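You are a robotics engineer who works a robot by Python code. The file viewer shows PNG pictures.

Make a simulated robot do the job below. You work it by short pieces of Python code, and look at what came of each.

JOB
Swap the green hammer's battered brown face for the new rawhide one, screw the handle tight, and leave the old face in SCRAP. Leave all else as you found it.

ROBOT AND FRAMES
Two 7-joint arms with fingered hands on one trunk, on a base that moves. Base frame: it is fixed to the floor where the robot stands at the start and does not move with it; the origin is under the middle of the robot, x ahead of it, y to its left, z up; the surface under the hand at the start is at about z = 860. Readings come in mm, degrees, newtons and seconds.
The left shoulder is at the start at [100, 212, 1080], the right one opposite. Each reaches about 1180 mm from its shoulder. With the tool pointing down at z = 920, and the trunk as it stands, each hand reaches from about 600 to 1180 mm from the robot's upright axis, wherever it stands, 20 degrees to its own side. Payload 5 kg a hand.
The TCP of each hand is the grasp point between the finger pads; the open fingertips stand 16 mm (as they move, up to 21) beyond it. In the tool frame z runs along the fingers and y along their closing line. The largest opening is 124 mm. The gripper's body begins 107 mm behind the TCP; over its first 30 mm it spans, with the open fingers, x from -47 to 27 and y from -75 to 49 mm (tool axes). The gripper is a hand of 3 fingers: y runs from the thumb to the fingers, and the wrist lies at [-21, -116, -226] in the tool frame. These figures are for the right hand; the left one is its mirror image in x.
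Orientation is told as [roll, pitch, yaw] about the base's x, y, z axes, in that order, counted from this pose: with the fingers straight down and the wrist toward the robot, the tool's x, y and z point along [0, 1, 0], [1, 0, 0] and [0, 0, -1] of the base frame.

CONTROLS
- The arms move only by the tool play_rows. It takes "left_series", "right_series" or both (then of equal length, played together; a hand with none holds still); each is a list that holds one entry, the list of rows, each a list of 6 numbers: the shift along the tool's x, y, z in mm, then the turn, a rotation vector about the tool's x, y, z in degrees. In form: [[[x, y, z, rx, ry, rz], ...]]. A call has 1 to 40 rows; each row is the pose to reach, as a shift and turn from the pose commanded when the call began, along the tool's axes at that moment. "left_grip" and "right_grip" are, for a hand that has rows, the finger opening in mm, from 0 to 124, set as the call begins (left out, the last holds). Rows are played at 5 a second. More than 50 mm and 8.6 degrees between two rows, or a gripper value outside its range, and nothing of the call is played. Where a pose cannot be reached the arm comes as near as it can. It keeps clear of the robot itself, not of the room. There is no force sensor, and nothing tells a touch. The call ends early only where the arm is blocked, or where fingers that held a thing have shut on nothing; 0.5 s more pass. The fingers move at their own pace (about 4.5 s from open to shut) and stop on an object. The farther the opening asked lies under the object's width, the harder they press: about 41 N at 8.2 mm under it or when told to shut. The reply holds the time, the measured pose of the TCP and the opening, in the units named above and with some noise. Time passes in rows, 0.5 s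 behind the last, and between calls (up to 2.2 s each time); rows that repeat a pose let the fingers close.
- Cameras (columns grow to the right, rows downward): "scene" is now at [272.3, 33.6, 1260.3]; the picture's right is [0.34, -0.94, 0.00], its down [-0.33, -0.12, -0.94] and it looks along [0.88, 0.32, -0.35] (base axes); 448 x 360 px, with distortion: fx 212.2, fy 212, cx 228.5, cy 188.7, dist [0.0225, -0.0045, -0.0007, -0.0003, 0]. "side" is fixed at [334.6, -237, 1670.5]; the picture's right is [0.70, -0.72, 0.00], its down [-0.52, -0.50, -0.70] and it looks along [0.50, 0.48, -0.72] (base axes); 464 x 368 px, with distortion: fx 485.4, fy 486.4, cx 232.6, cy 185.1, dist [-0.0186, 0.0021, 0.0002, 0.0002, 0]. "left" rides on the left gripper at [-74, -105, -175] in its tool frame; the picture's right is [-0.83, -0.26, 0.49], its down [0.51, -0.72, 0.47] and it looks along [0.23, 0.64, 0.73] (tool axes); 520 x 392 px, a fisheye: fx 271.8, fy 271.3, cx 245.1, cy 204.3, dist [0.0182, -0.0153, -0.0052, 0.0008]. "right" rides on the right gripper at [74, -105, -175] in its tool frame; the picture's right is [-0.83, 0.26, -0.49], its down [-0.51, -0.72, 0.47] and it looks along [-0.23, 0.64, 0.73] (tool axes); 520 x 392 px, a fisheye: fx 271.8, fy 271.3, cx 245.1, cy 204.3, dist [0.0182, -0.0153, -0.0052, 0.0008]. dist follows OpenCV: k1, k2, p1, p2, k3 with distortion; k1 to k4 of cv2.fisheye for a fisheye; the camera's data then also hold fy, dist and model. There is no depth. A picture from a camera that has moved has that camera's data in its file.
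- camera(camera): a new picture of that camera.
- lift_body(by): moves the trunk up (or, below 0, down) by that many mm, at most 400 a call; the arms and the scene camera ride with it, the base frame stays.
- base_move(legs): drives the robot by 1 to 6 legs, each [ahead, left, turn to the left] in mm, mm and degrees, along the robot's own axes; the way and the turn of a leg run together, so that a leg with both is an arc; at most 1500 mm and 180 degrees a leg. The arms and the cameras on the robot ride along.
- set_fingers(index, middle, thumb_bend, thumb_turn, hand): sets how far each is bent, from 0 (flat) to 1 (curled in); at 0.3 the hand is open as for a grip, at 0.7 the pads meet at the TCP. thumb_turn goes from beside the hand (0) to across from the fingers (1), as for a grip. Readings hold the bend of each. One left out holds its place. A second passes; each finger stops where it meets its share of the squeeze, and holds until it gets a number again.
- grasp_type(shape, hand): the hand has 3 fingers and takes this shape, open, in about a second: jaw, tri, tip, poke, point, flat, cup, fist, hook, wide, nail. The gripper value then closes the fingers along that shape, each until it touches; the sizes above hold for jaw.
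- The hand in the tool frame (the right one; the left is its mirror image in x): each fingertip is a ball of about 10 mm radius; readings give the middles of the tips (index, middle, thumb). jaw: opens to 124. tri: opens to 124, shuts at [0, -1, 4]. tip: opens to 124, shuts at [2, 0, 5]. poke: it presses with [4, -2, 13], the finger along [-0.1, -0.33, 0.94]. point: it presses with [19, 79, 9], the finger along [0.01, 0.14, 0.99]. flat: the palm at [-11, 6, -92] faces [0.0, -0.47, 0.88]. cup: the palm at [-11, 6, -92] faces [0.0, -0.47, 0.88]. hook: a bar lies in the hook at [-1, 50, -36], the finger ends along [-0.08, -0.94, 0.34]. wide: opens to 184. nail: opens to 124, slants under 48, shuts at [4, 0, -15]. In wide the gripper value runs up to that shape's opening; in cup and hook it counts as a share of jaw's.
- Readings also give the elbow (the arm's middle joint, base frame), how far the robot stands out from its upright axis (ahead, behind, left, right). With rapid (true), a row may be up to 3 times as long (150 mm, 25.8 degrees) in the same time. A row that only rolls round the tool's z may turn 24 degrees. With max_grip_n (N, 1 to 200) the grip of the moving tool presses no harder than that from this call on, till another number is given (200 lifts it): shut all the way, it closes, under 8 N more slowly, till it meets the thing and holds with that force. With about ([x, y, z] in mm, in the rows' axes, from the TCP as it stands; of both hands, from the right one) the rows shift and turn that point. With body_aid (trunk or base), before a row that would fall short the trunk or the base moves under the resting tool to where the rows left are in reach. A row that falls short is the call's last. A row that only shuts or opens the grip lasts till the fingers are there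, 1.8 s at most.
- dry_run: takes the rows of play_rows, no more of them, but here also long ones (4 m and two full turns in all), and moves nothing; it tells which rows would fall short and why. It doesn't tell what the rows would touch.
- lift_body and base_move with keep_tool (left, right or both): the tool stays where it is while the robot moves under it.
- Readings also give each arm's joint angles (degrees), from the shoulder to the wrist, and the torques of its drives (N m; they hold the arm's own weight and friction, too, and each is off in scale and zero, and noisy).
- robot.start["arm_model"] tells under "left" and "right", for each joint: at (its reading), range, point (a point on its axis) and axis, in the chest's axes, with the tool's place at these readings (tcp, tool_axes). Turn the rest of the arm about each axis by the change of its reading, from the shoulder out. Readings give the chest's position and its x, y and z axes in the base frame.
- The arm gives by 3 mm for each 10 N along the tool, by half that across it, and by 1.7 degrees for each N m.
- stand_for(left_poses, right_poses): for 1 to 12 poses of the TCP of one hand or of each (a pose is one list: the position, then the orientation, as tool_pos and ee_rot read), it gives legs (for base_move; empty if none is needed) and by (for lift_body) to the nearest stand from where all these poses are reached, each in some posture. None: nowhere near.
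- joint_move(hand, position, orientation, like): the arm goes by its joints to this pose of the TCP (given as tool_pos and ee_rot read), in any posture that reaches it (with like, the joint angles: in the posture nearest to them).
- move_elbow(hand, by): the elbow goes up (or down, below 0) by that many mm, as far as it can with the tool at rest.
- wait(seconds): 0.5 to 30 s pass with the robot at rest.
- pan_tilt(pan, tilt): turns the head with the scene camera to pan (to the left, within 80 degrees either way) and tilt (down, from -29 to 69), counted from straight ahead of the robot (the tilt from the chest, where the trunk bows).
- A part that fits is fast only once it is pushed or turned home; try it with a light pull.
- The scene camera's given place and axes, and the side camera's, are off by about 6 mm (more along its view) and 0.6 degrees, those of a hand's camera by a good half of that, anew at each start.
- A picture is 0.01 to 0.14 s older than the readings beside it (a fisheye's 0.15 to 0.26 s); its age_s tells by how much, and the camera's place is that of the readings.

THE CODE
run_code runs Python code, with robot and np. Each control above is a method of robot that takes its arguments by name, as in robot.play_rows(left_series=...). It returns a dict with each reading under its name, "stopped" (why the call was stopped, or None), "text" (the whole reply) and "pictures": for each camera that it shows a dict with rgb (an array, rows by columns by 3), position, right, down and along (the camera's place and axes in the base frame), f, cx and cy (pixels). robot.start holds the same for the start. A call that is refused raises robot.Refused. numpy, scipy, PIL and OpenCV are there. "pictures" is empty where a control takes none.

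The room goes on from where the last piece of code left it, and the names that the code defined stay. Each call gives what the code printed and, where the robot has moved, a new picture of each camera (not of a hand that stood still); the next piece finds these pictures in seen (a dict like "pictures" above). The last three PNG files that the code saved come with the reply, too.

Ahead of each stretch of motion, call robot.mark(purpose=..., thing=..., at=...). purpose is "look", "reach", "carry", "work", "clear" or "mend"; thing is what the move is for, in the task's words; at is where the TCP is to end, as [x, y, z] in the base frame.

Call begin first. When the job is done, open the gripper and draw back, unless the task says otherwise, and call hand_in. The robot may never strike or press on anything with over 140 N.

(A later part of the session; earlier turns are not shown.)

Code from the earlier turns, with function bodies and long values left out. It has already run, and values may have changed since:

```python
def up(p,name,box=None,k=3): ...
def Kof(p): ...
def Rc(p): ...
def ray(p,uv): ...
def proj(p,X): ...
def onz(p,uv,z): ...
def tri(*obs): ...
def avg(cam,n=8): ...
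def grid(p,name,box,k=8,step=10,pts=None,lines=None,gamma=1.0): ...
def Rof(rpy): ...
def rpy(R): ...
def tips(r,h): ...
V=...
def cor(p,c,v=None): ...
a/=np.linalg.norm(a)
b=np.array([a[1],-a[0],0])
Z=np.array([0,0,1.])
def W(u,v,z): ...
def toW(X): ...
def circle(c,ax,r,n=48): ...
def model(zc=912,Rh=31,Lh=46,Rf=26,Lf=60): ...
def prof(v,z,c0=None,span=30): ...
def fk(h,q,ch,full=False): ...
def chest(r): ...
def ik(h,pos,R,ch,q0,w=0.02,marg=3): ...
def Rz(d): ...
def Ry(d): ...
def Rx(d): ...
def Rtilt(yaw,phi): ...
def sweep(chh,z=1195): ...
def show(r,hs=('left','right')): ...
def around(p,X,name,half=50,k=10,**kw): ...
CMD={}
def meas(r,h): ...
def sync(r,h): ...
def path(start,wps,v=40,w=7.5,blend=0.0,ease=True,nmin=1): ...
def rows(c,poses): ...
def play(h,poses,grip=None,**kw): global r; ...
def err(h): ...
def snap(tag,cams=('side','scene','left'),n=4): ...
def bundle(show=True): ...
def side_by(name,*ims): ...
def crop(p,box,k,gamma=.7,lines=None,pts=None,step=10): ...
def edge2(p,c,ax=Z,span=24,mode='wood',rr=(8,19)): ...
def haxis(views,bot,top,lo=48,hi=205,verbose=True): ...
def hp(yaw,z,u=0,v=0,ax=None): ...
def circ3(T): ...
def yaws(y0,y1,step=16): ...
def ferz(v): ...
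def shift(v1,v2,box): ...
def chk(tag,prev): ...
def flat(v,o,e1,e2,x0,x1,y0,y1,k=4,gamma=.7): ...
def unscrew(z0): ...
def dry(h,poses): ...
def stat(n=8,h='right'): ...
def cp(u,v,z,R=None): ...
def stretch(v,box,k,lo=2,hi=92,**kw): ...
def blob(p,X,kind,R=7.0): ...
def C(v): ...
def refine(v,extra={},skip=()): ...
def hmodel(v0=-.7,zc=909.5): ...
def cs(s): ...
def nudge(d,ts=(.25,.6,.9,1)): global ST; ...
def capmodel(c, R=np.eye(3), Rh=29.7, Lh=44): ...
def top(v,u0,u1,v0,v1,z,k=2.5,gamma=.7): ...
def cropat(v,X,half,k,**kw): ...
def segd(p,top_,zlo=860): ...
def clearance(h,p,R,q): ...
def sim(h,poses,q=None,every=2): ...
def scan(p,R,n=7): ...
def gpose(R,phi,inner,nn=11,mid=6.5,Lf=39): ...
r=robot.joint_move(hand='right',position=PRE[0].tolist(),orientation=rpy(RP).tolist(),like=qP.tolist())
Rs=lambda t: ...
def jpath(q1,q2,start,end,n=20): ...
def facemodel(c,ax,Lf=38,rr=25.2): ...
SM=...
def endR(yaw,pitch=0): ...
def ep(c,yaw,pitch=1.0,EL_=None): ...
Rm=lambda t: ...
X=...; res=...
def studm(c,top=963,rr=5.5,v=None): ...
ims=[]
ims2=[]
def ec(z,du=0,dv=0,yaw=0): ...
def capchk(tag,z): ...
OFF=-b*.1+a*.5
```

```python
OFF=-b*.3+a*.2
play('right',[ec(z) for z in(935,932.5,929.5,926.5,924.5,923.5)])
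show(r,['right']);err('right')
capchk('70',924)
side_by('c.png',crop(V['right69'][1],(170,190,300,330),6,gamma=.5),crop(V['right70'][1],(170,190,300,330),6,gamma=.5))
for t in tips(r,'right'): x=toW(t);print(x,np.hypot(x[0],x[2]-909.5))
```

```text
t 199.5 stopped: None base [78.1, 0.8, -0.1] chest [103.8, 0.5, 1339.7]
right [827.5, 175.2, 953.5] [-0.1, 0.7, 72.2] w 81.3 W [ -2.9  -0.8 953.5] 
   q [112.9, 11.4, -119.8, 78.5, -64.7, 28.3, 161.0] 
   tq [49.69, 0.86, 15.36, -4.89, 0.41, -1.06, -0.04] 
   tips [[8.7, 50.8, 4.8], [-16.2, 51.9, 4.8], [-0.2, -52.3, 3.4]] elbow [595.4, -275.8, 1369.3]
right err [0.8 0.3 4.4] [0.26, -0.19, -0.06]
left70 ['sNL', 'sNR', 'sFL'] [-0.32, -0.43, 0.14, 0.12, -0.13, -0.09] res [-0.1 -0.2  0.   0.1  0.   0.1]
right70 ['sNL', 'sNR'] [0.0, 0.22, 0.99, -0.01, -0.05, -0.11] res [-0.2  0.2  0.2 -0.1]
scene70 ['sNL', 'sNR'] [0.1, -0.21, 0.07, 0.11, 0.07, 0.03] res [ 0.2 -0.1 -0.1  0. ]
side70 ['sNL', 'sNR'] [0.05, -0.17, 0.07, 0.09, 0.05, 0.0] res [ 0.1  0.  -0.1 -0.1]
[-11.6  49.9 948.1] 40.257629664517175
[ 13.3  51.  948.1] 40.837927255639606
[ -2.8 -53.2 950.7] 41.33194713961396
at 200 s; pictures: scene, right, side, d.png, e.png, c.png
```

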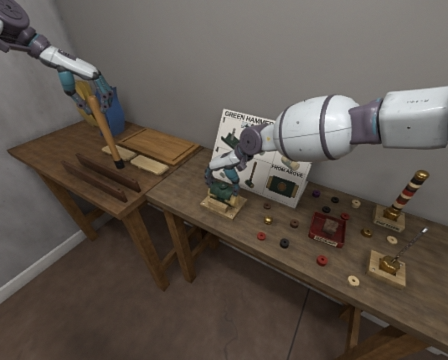

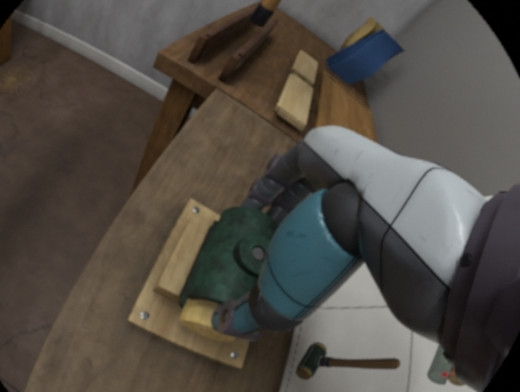

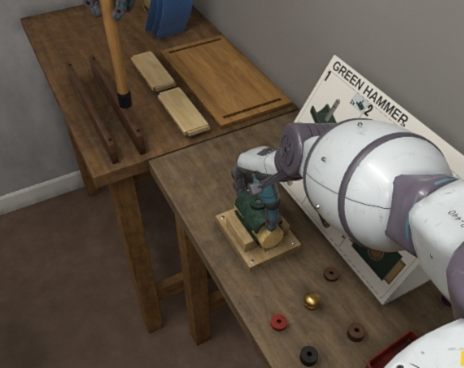

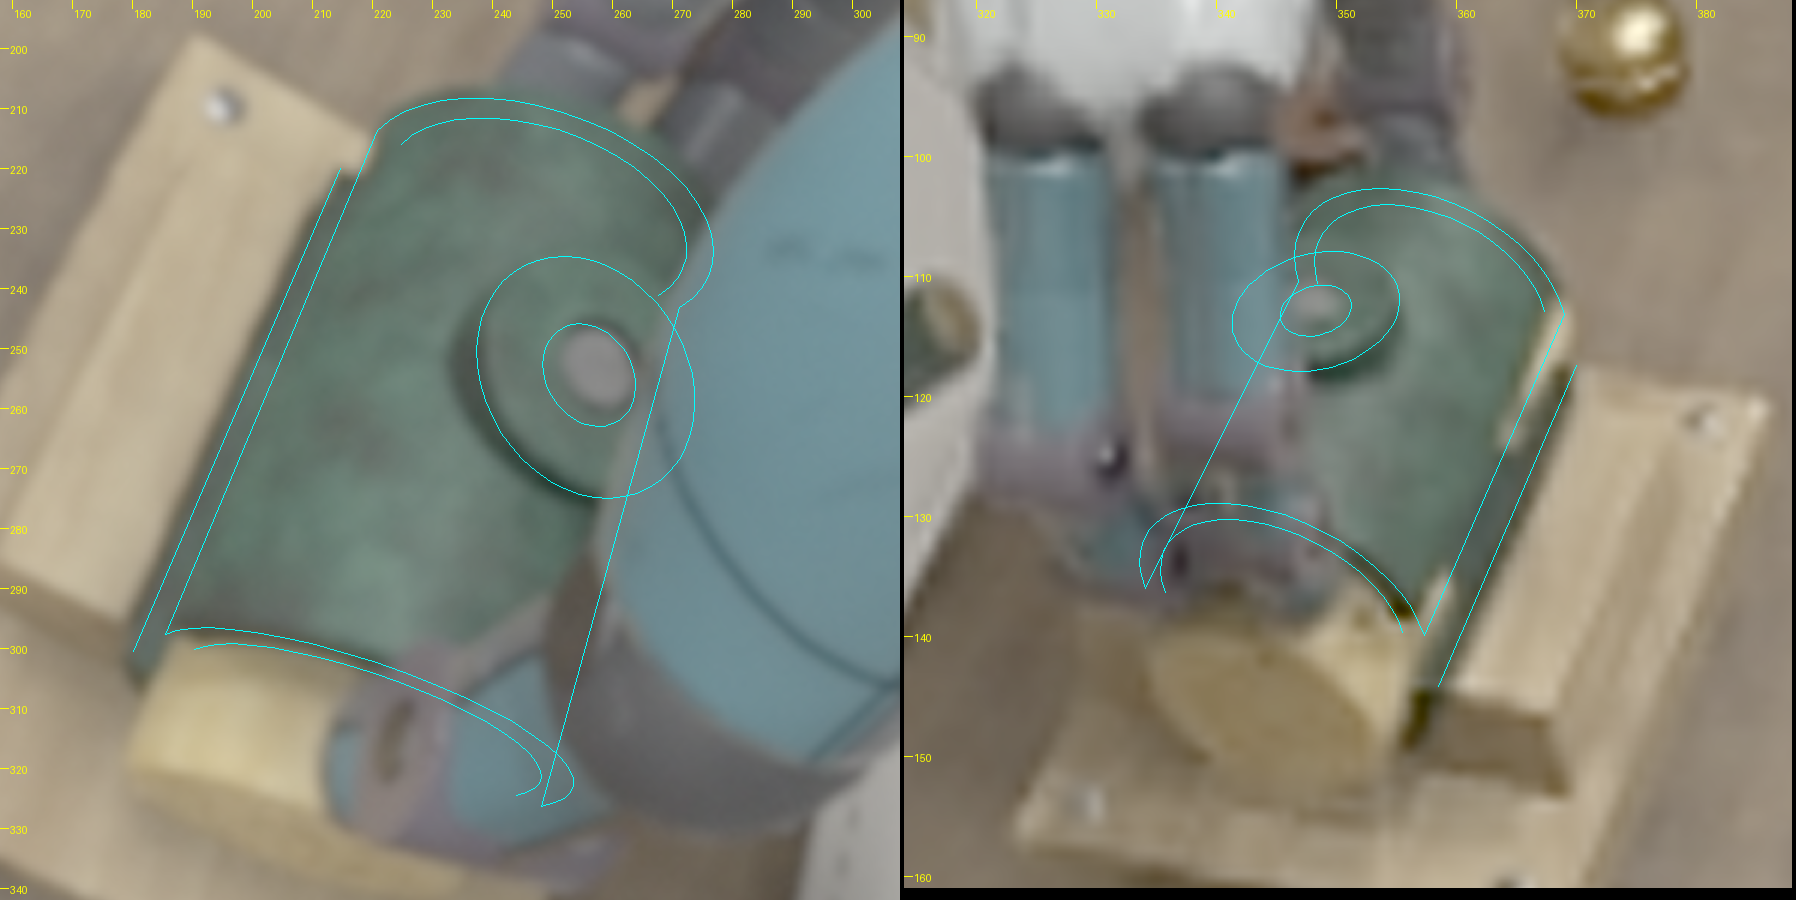

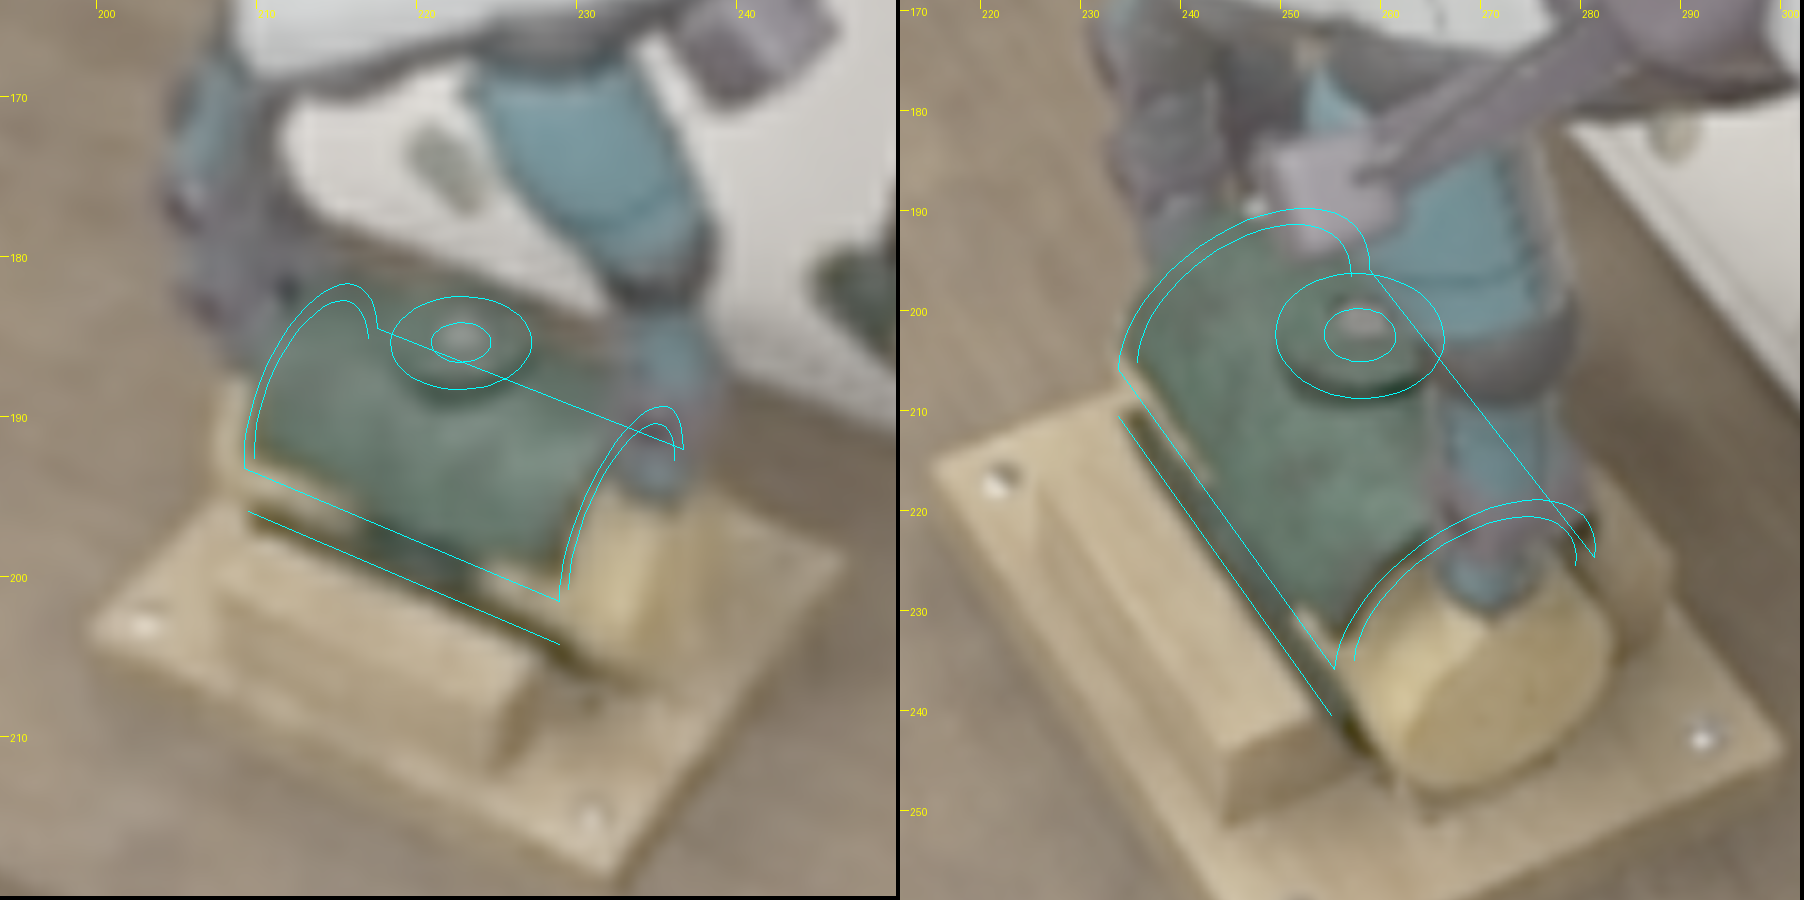

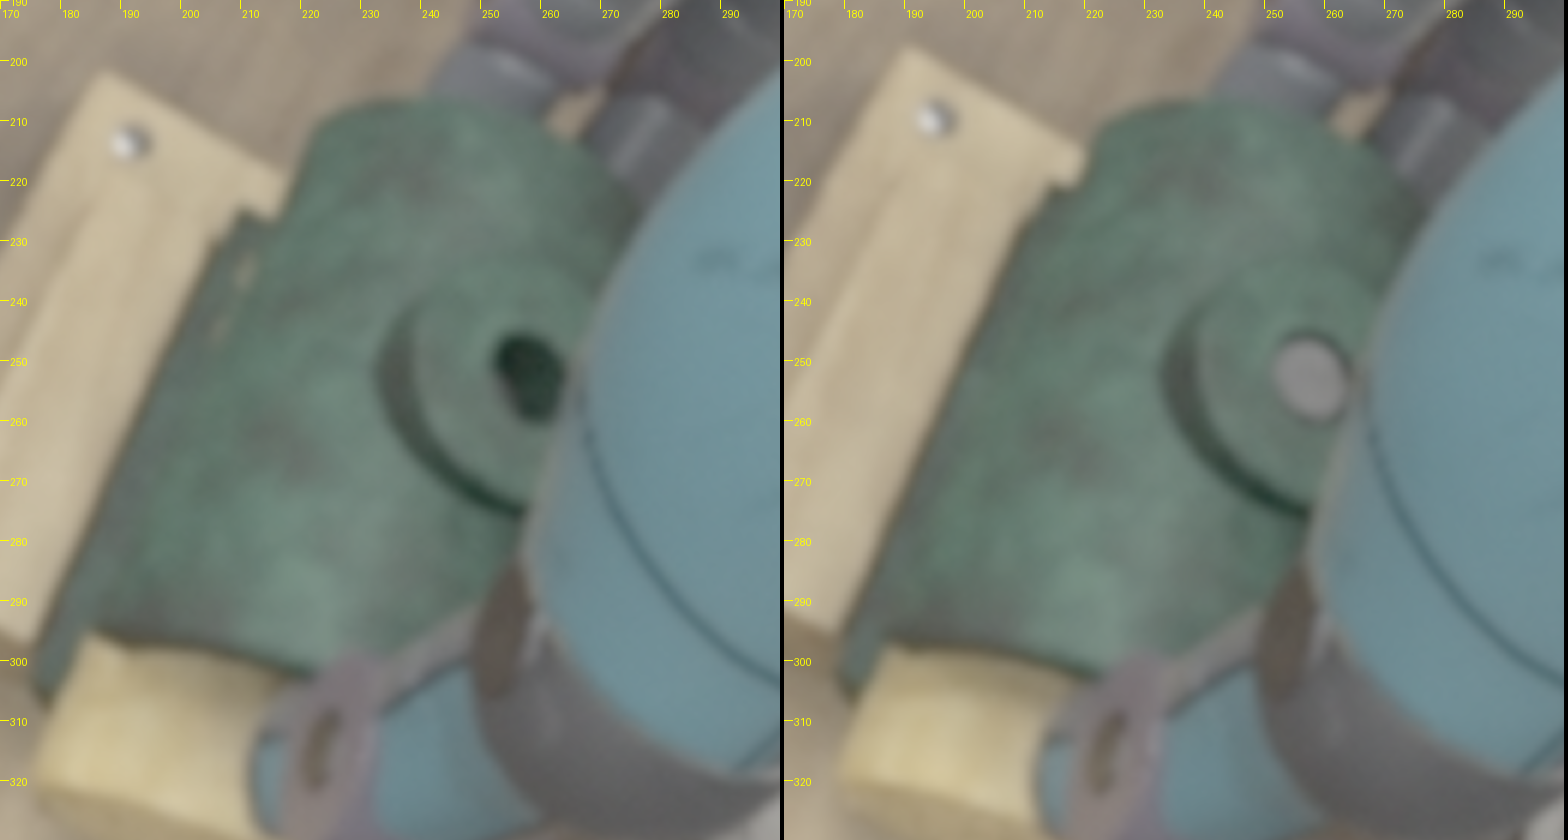

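```python
side_by('c.png',*[crop(C(v),(228,190,295,255),9,gamma=.6) for v in('side67','side69','side70')])
side_by('d.png',*[cropat(v,W(0,0,915),30,10,gamma=.6) for v in('left67','left69','left70')])
print(shift('side67','side70',(262,233,286,250)),shift('side67','side69',(262,233,286,250)))
X,res=tri((C('right70'),(257.5,253.5)),(C('left70'),(348,112.3)),(C('side70'),(258,201.2)),(C('scene70'),(222.8,185)));print(toW(X),res)
side_by('e.png',*[cropat(v,W(-25,0,915),60,7,gamma=.45,lines=SM[2:3]) for v in('right69','right70')])
```

```text
(-0.4, -0.02, 0.941) (-0.17, -0.18, 0.971)
[  0.1  -0.4 964. ] [0.5, 0.0, 0.8, 0.4]
at 200 s; pictures: c.png, d.png, e.png
```

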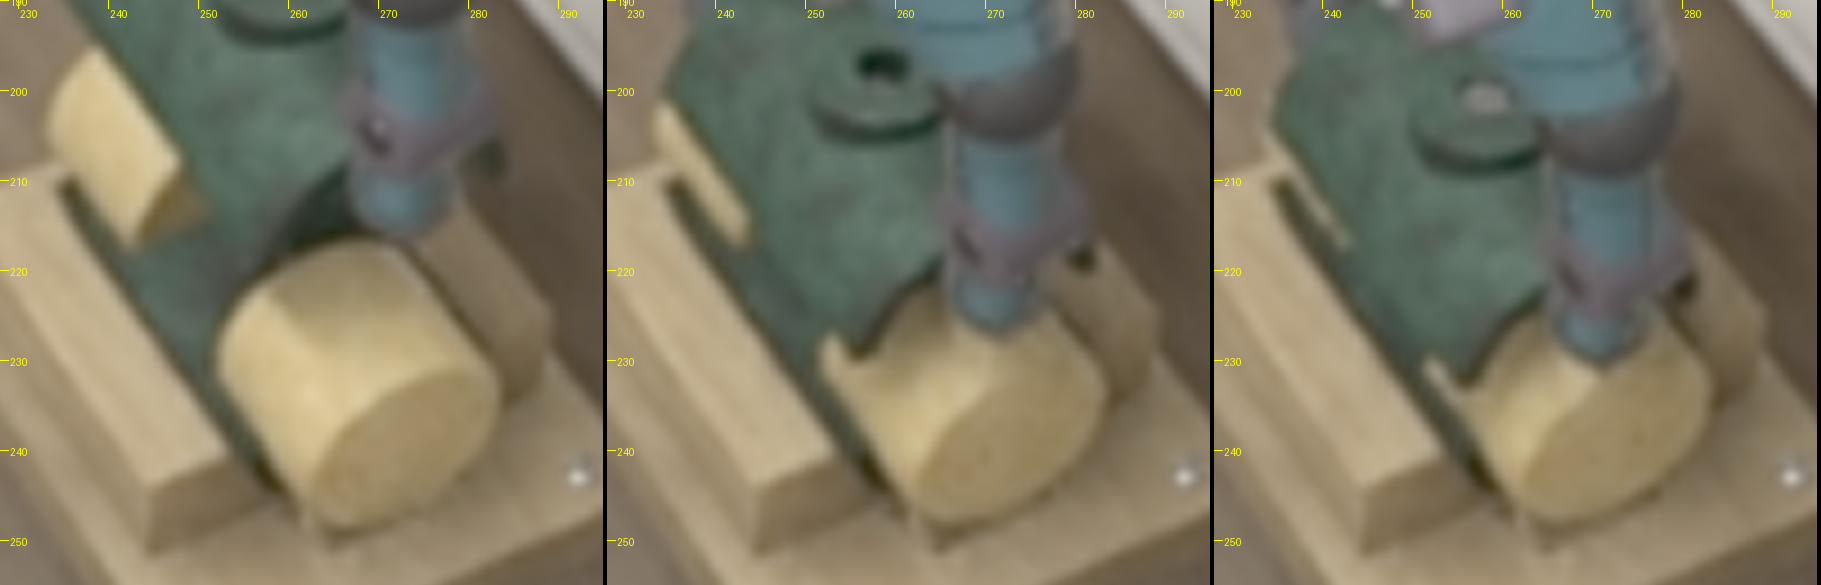

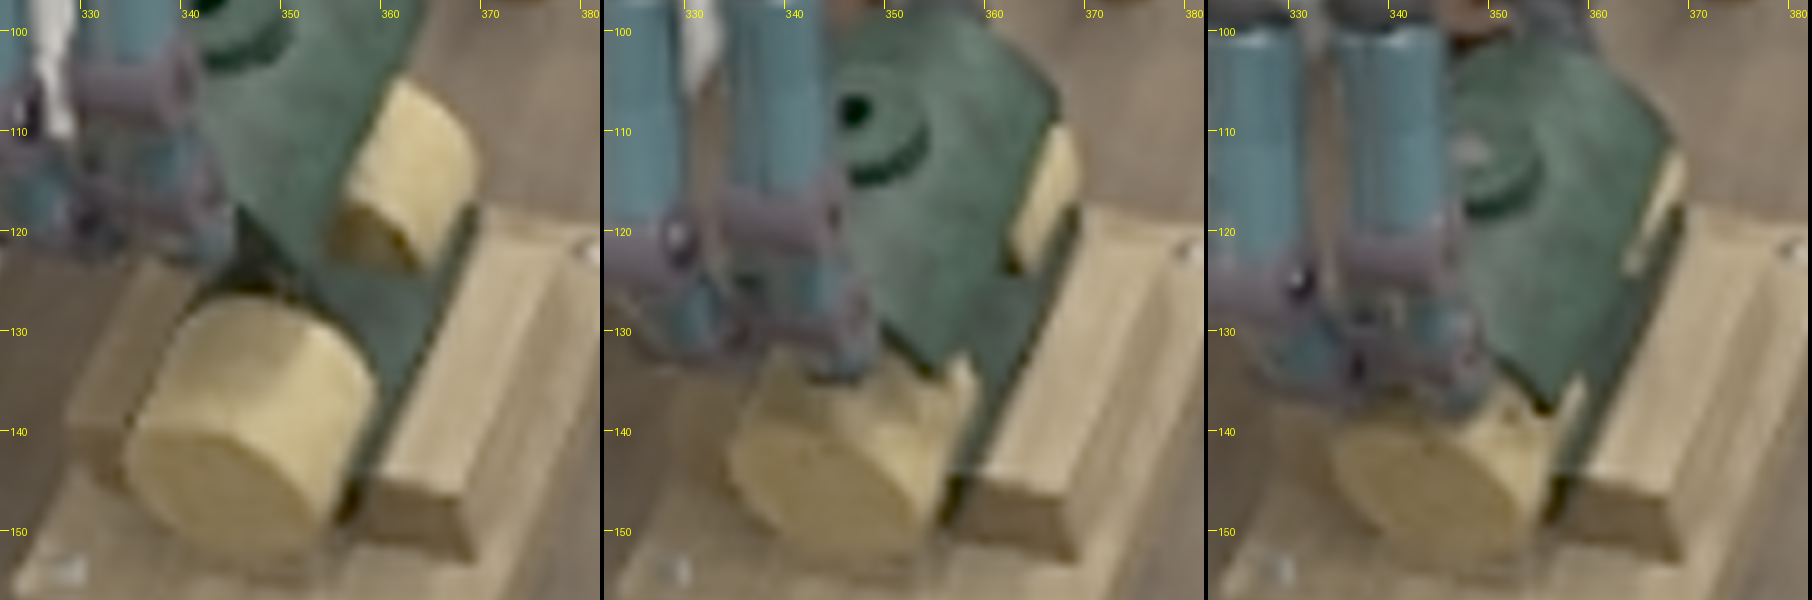

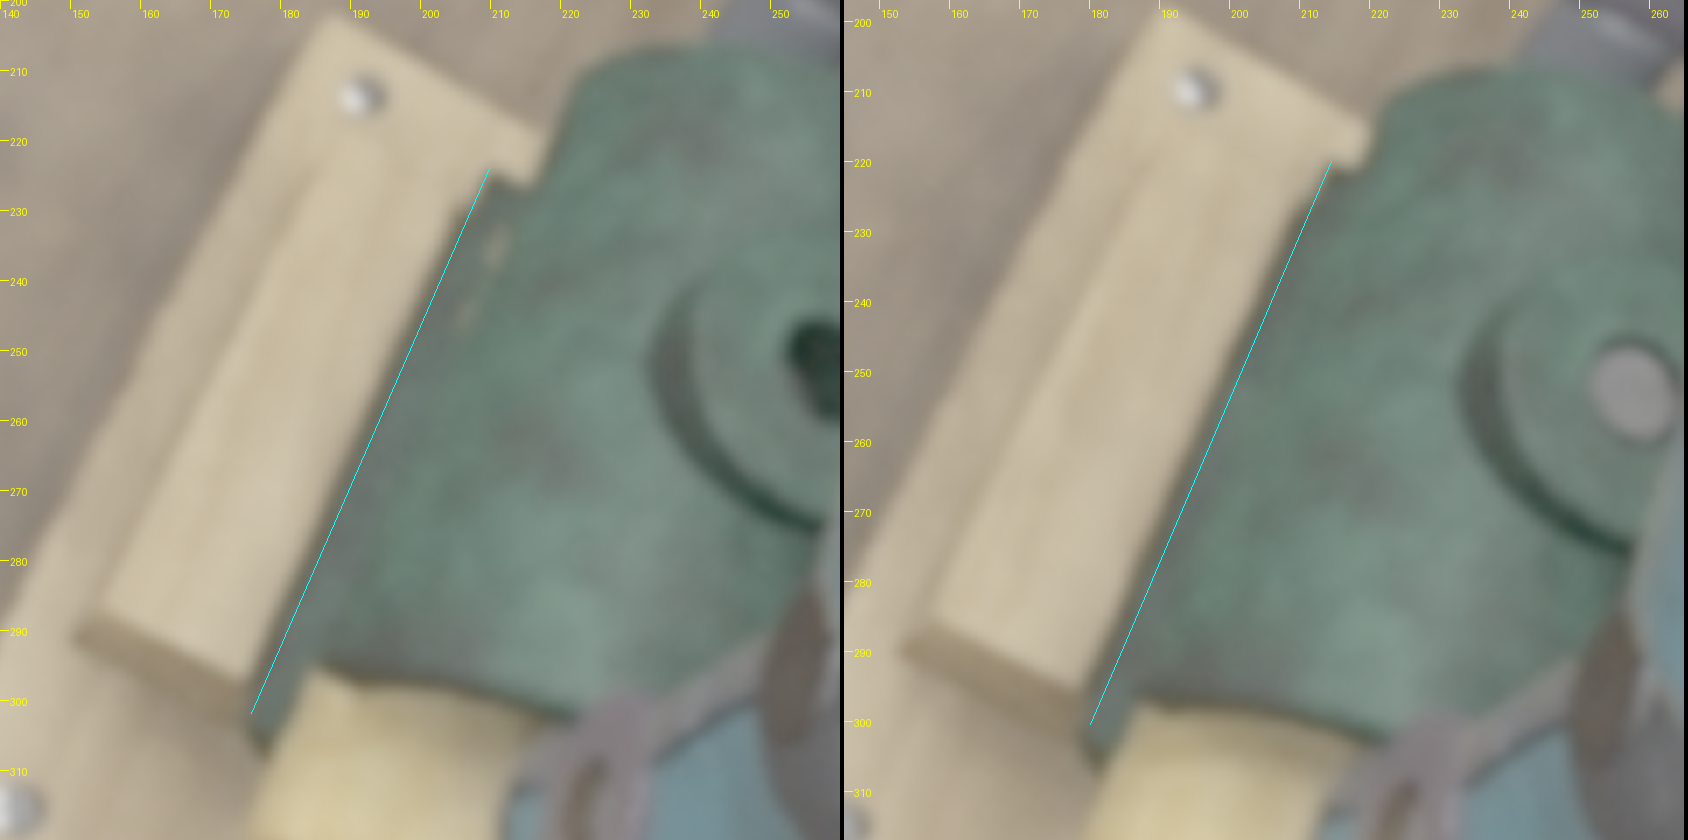

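```python
play('right',[ec(925.5),ec(926)],grip=95)
show(r,['right']);err('right')
capchk('71',909.5)
side_by('c.png',*[crop(C(v),(228,190,295,255),9,gamma=.6) for v in('side25','side70','side71')])
```

```text
t 200.4 stopped: None base [78.1, 0.8, -0.1] chest [103.6, 0.5, 1339.6]
right [827.5, 174.5, 952.5] [-0.1, 0.8, 72.3] w 88.6 W [ -2.7  -1.5 952.5] 
   q [112.9, 11.4, -119.8, 78.3, -64.5, 28.6, 160.8] 
   tq [49.7, 0.13, 14.47, -5.46, 0.45, -1.2, 0.02] 
   tips [[9.7, 54.3, 4.3], [-16.2, 54.2, 5.5], [-0.4, -55.9, 2.4]] elbow [596.5, -279.3, 1368.5]
right err [ 0.8 -0.4  0.9] [0.16, -0.16, 0.04]
left71 ['sNL', 'sNR', 'sFL'] [-0.28, -0.43, 0.17, 0.14, -0.1, -0.13] res [-0.3 -0.1 -0.1 -0.1  0.3  0.1]
right71 ['sNL', 'sNR'] [-0.51, -0.1, 1.27, 0.03, -0.13, -0.08] res [-0.3  0.2  0.2 -0.2]
scene71 ['sNL', 'sNR'] [0.1, -0.27, 0.09, 0.14, 0.07, 0.01] res [ 0.2 -0.  -0.1 -0.1]
side71 ['sNL', 'sNR'] [0.07, -0.16, 0.06, 0.09, 0.05, -0.0] res [ 0.1  0.  -0.  -0.1]
at 200 s; pictures: scene, right, side, d.png, e.png, c.png
```

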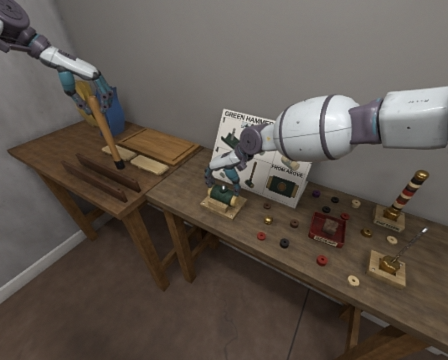

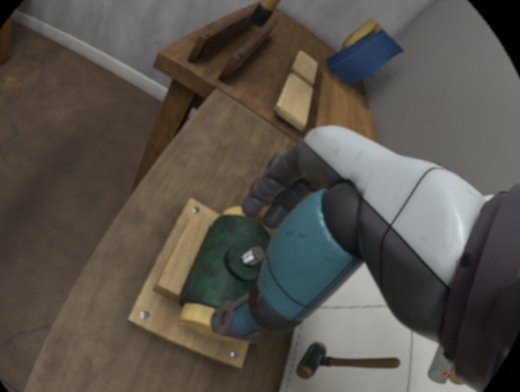

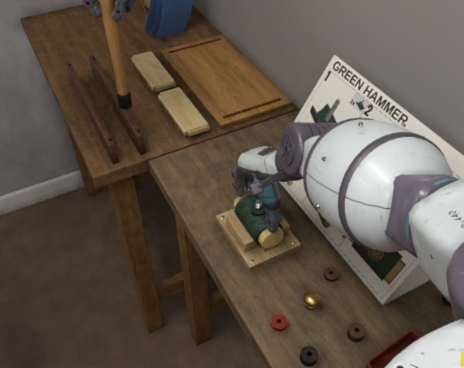

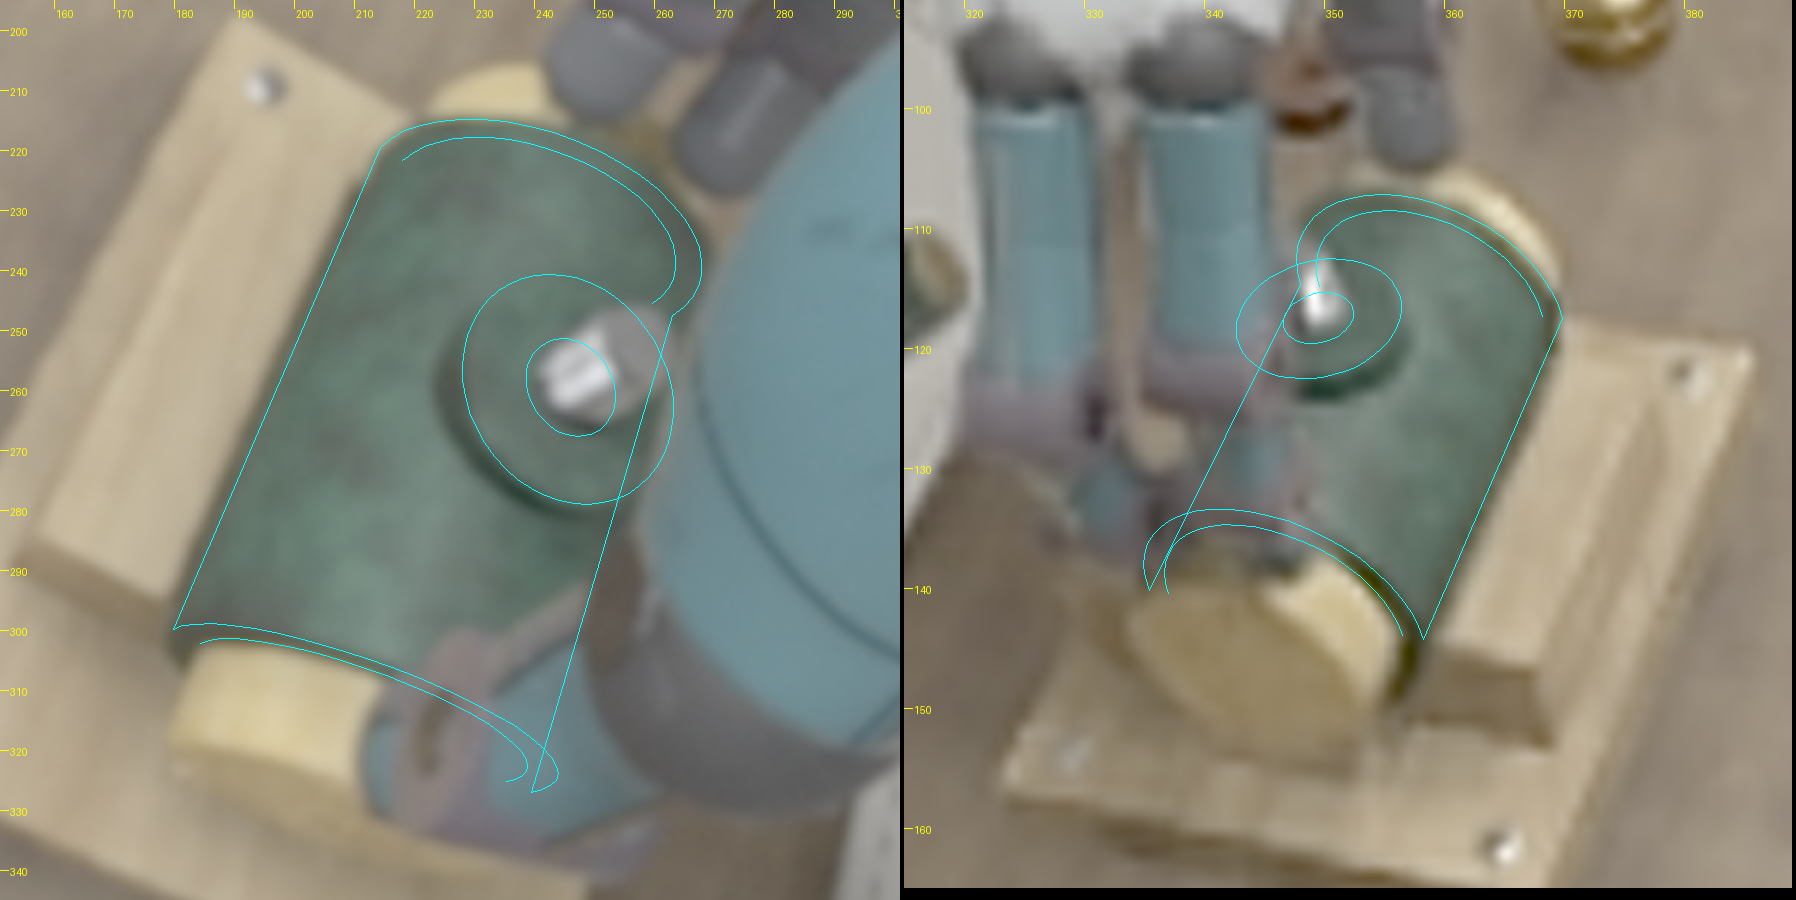

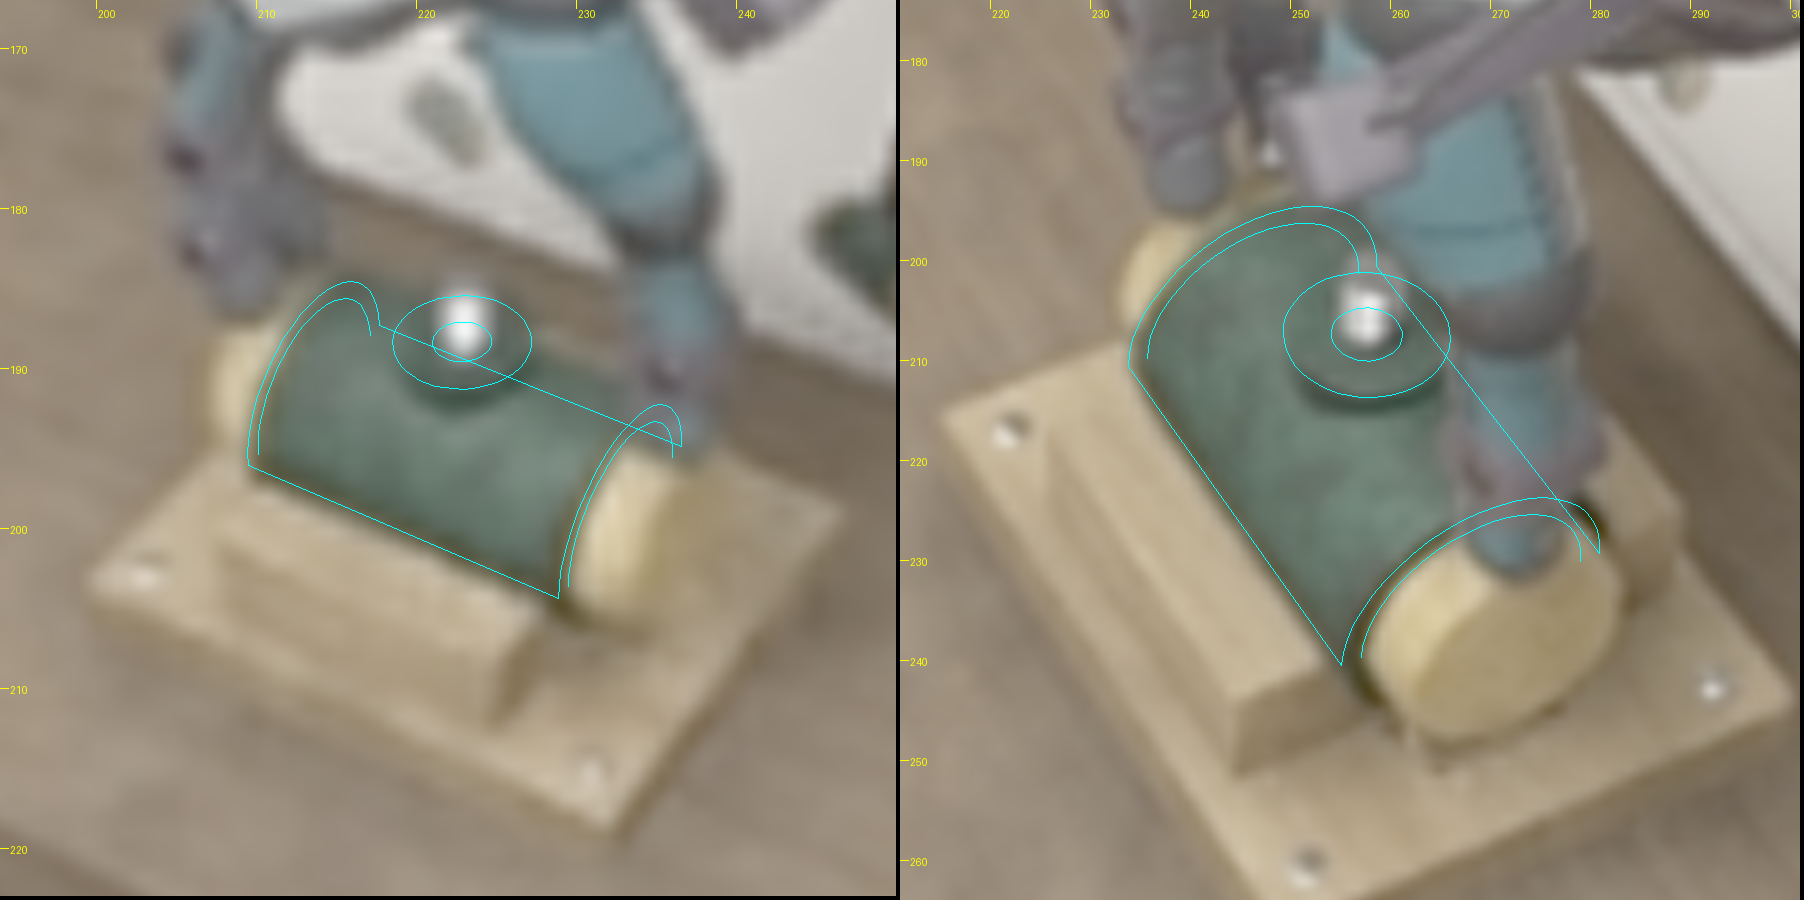

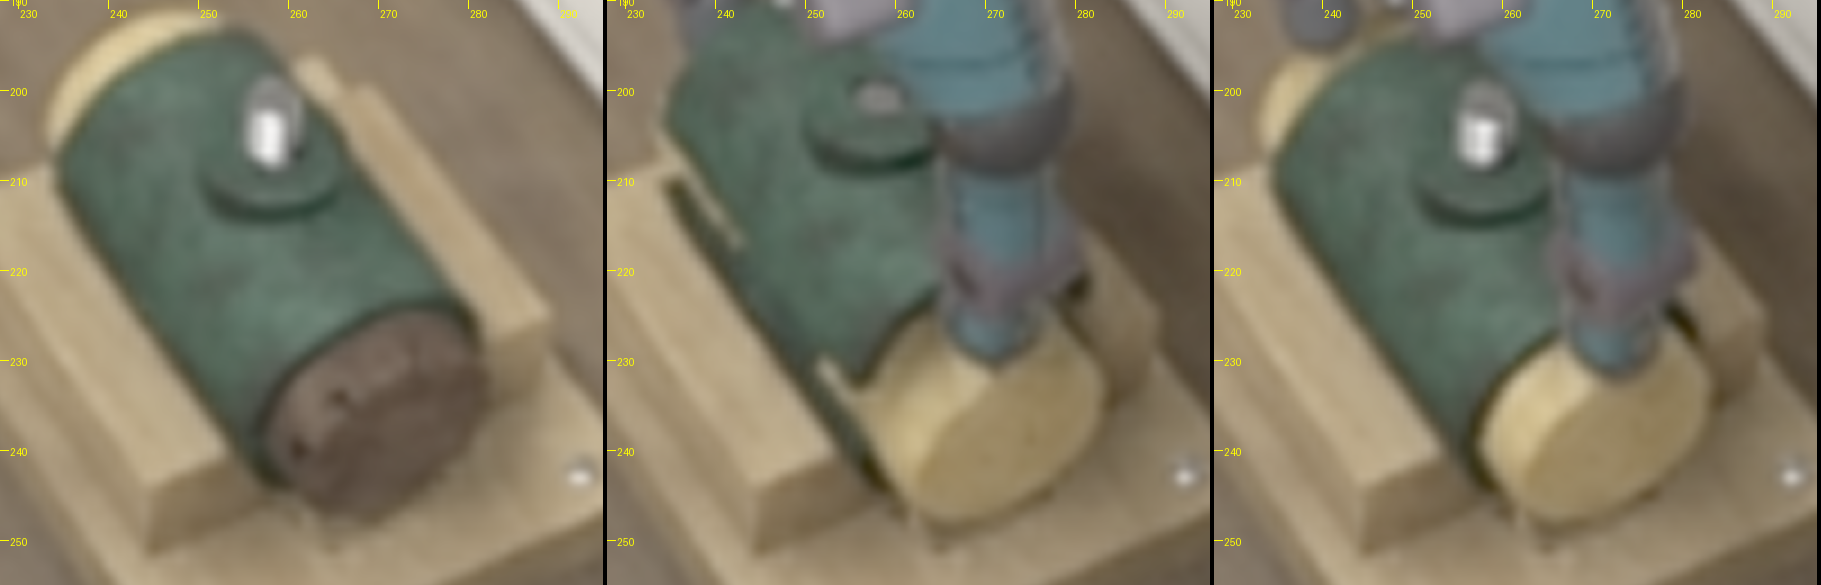

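```python
RE0=CMD['right'][1]
RCL=(W(35,-230,1020),RE0)
PR=path(CMD['right'],[(CMD['right'][0]+Z*60,RE0,20),(RCL[0],RE0)],v=38,blend=.8)
print(len(PR));sim('right',PR);dry('right',PR)
PL=path(CMD['left'],[hp(40,1245,-70,200),hp(120,1240,-5,12),(*hp(128,1215,0,-.7),12)],v=38,w=8.2,blend=.8)
print(len(PL));dry('left',PL)
print(toW(CMD['left'][0]),r['left_joint angles'],r['left_width'],r['left_fingertips'])
```

```text
13
0 [ -4.  -1. 953.] 0.0 [ 113   11 -120   78  -65   29  161] {'rod': 235, 'pat': 343, 'wall': 236, 'bench': 63}
2 [ -4.  -1. 977.] 0.0 [ 114   12 -119   79  -64   30  162] {'rod': 247, 'pat': 351, 'wall': 236, 'bench': 86}
4 [  -1.  -15. 1008.] 0.0 [ 116   14 -118   82  -64   32  162] {'rod': 260, 'pat': 352, 'wall': 234, 'bench': 117}
6 [   9.  -78. 1014.] 0.0 [ 117   22 -117   88  -66   33  161] {'rod': 238, 'pat': 310, 'wall': 223, 'bench': 124}
8 [  21. -148. 1017.] 0.0 [ 118   29 -117   93  -66   34  157] {'rod': 197, 'pat': 267, 'wall': 211, 'bench': 127}
10 [  32. -213. 1019.] 0.0 [ 118   37 -117   96  -65   35  152] {'rod': 160, 'pat': 235, 'wall': 200, 'bench': 129}
12 [  35. -230. 1020.] 0.0 [ 118   39 -117   97  -65   36  151] {'rod': 152, 'pat': 229, 'wall': 198, 'bench': 130}
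every row is in reach
right fingertips at the last pose, as now bent (base frame): [[802.0, 1.0, 1014.0], [826.0, -6.0, 1014.0], [776.0, -109.0, 1018.0]]
27
every row is in reach
left fingertips at the last pose, as now bent (base frame): [[829.0, 198.0, 1210.0], [809.0, 183.0, 1210.0], [847.0, 159.0, 1211.0]]
[-132.1  398.1 1215. ] [126.8, 65.2, -108.3, 61.8, 129.7, -75.9, -62.4] 22.4 [[-9.9, 20.5, 3.9], [15.8, 20.7, 4.3], [-0.2, -20.8, 3.2]]
at 200 s; pictures: scene, side
```

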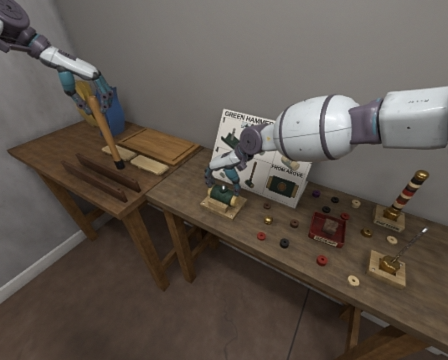

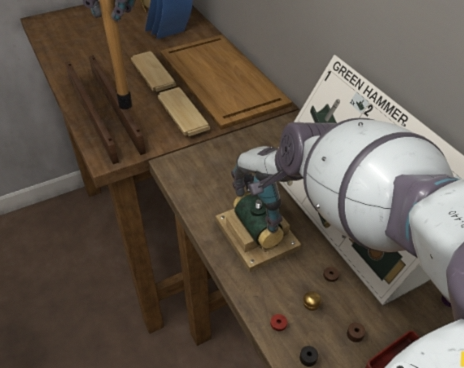

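```python
hb,ht=haxis(['side71','scene71','right63','right64','left71'],W(-130,400,980.5),W(-130,400,1215))
FR=lambda c:[circle(c,Z,14.5),circle(c+Z*30,Z,14.5)]
side_by('c.png',*[cropat(v,hb+Z*15,hf,int(200/hf),lines=FR(hb),gamma=.5) for v,hf in(('side71',20),('scene71',12),('right63',25),('left71',25))])
```

```text
{'right63': (3, -0.16), 'scene71': (12, -0.49), 'side71': (16, 0.11), 'left71': (13, -0.03)} bot [-128.7  397.3  980.5] top [-127.1  400.3 1215. ]
at 200 s; pictures: c.png
```

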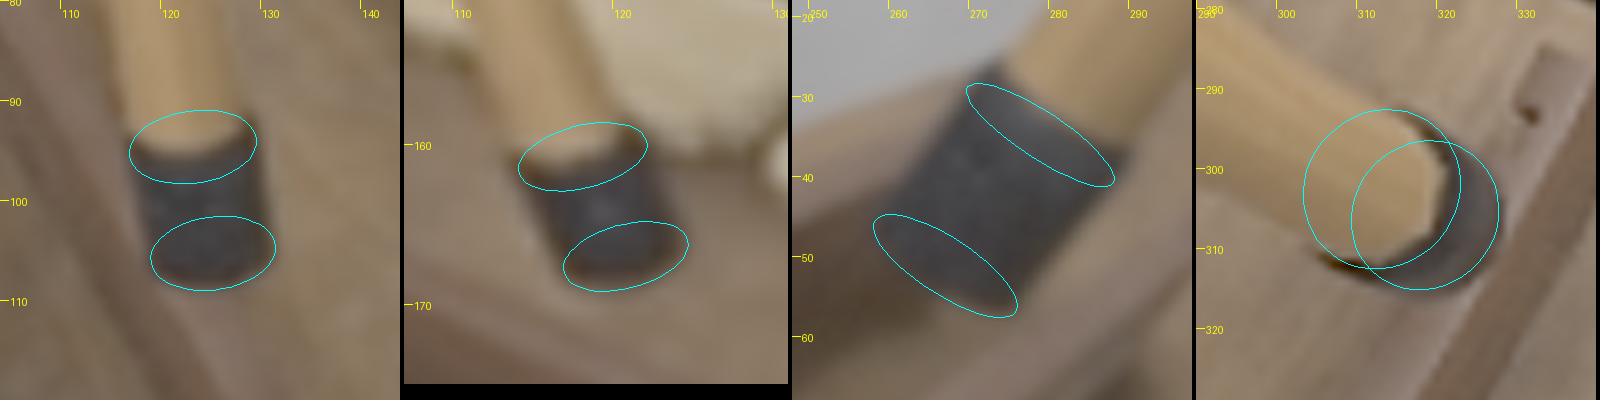

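```python
robot.mark(purpose='clear',thing="upper half of the green hammer's head",at=RCL[0].tolist())
ok=play('right',PR)
snap('72',('side','scene','right','left'),n=3)
PL=path(CMD['left'],[hp(40,1245,-70,200),hp(120,1240,-5,12),(*hp(128,1208,0,-.7),11)],v=38,w=8.2,blend=.8)
if ok:
    robot.mark(purpose='carry',thing='handle',at=hp(128,1190,0,-.7)[0].tolist())
    play('left',PL)
    show(r);err('left')
    snap('73',('side','scene','right','left'),n=4)
    for c in ('left','right','scene','side'): refine(c+'73');refine(c+'72')
    hb,ht=haxis(['side73','scene73','right73','left73'],W(0,-.7,973.5),W(0,-.7,1208))
    ST_=[circle(W(0,-.7,963),Z,5.5),circle(W(0,-.7,947.3),Z,16.5)]
    side_by('c.png',*[cropat(v,hb,hf,int(230/hf),lines=FR(hb)+ST_,gamma=.5) for v,hf in(('side73',23),('scene73',15),('right73',32),('left73',25))])
    side_by('d.png',*[cropat(v,hb,hf,int(230/hf),gamma=.5) for v,hf in(('side73',23),('scene73',15),('right73',32),('left73',25))])
```

```text
t 209.6 stopped: None base [78.1, 0.8, -0.1] chest [101.7, -0.1, 1340.3]
left [834.5, 174.7, 1206.5] [0.1, 0.0, 128.0] w 23.2 W [   3.9    0.8 1206.5] 
   q [134.7, 17.2, -128.7, 72.2, 118.6, -110.0, 167.9] 
   tq [52.22, -0.18, 13.66, -7.01, -0.79, -1.34, 0.23] 
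   tips [[-9.2, 20.7, 3.4], [14.9, 20.7, 3.8], [-0.8, -20.6, 3.5]] elbow [539.4, 326.3, 1537.6]
right [793.1, -54.1, 1022.0] [-0.1, 0.8, 72.3] w 94.1 W [  34.2 -229.7 1022. ] 
   q [119.9, 37.9, -119.6, 96.7, -62.6, 34.7, 149.8] 
   tq [43.78, -2.6, 16.09, -4.21, 0.59, -1.2, -0.07] 
   tips [[7.6, 57.2, 5.4], [-16.2, 57.6, 5.2], [0.2, -58.6, 3.5]] elbow [509.4, -483.9, 1410.8]
left err [ 1.7 -1.1 -1.5] [-0.06, 0.08, 0.0]
left73 ['sNL', 'sNR', 'sFL', 'sFR'] [0.49, -0.82, -0.32, 0.18, 0.17, -0.14] res [ 0.  -0.  -0.  -0.   0.2 -0.2 -0.   0.2]
left72 ['sNL', 'sNR', 'sFL'] [-0.36, -0.47, 0.08, 0.16, -0.16, -0.06] res [-0.  -0.2  0.   0.1 -0.1 -0.1]
right73 ['sNR', 'sFR'] [-0.26, 0.17, -0.21, -0.04, -0.07, -0.02] res [-0.1 -0.   0.1  0.1]
right72 ['sNR', 'sFR'] [-0.03, -0.11, -0.21, 0.03, -0.01, -0.0] res [-0.1 -0.1  0.1  0. ]
scene73 ['sNR'] [0.06, -0.17, 0.02, 0.08, 0.03, -0.0] res [ 0.  -0.1]
scene72 ['sNL', 'sNR'] [0.12, -0.23, 0.08, 0.12, 0.08, 0.02] res [ 0.2 -0.1 -0.1 -0. ]
side73 ['sNL', 'sNR', 'sFR'] [0.08, -0.15, 0.03, 0.09, 0.05, 0.03] res [ 0.  -0.   0.  -0.1  0.   0.1]
side72 ['sNL', 'sNR', 'sFR'] [0.07, -0.15, 0.04, 0.09, 0.05, 0.03] res [ 0.  -0.  -0.  -0.1  0.   0.1]
{'side73': (17, 0.12), 'left73': (16, -0.2), 'scene73': (18, -0.41), 'right73': (15, 0.01)} bot [  2.    3.9 973.5] top [   2.4    1.4 1208. ]
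at 210 s; pictures: scene, right, left, side, c.png, d.png
```

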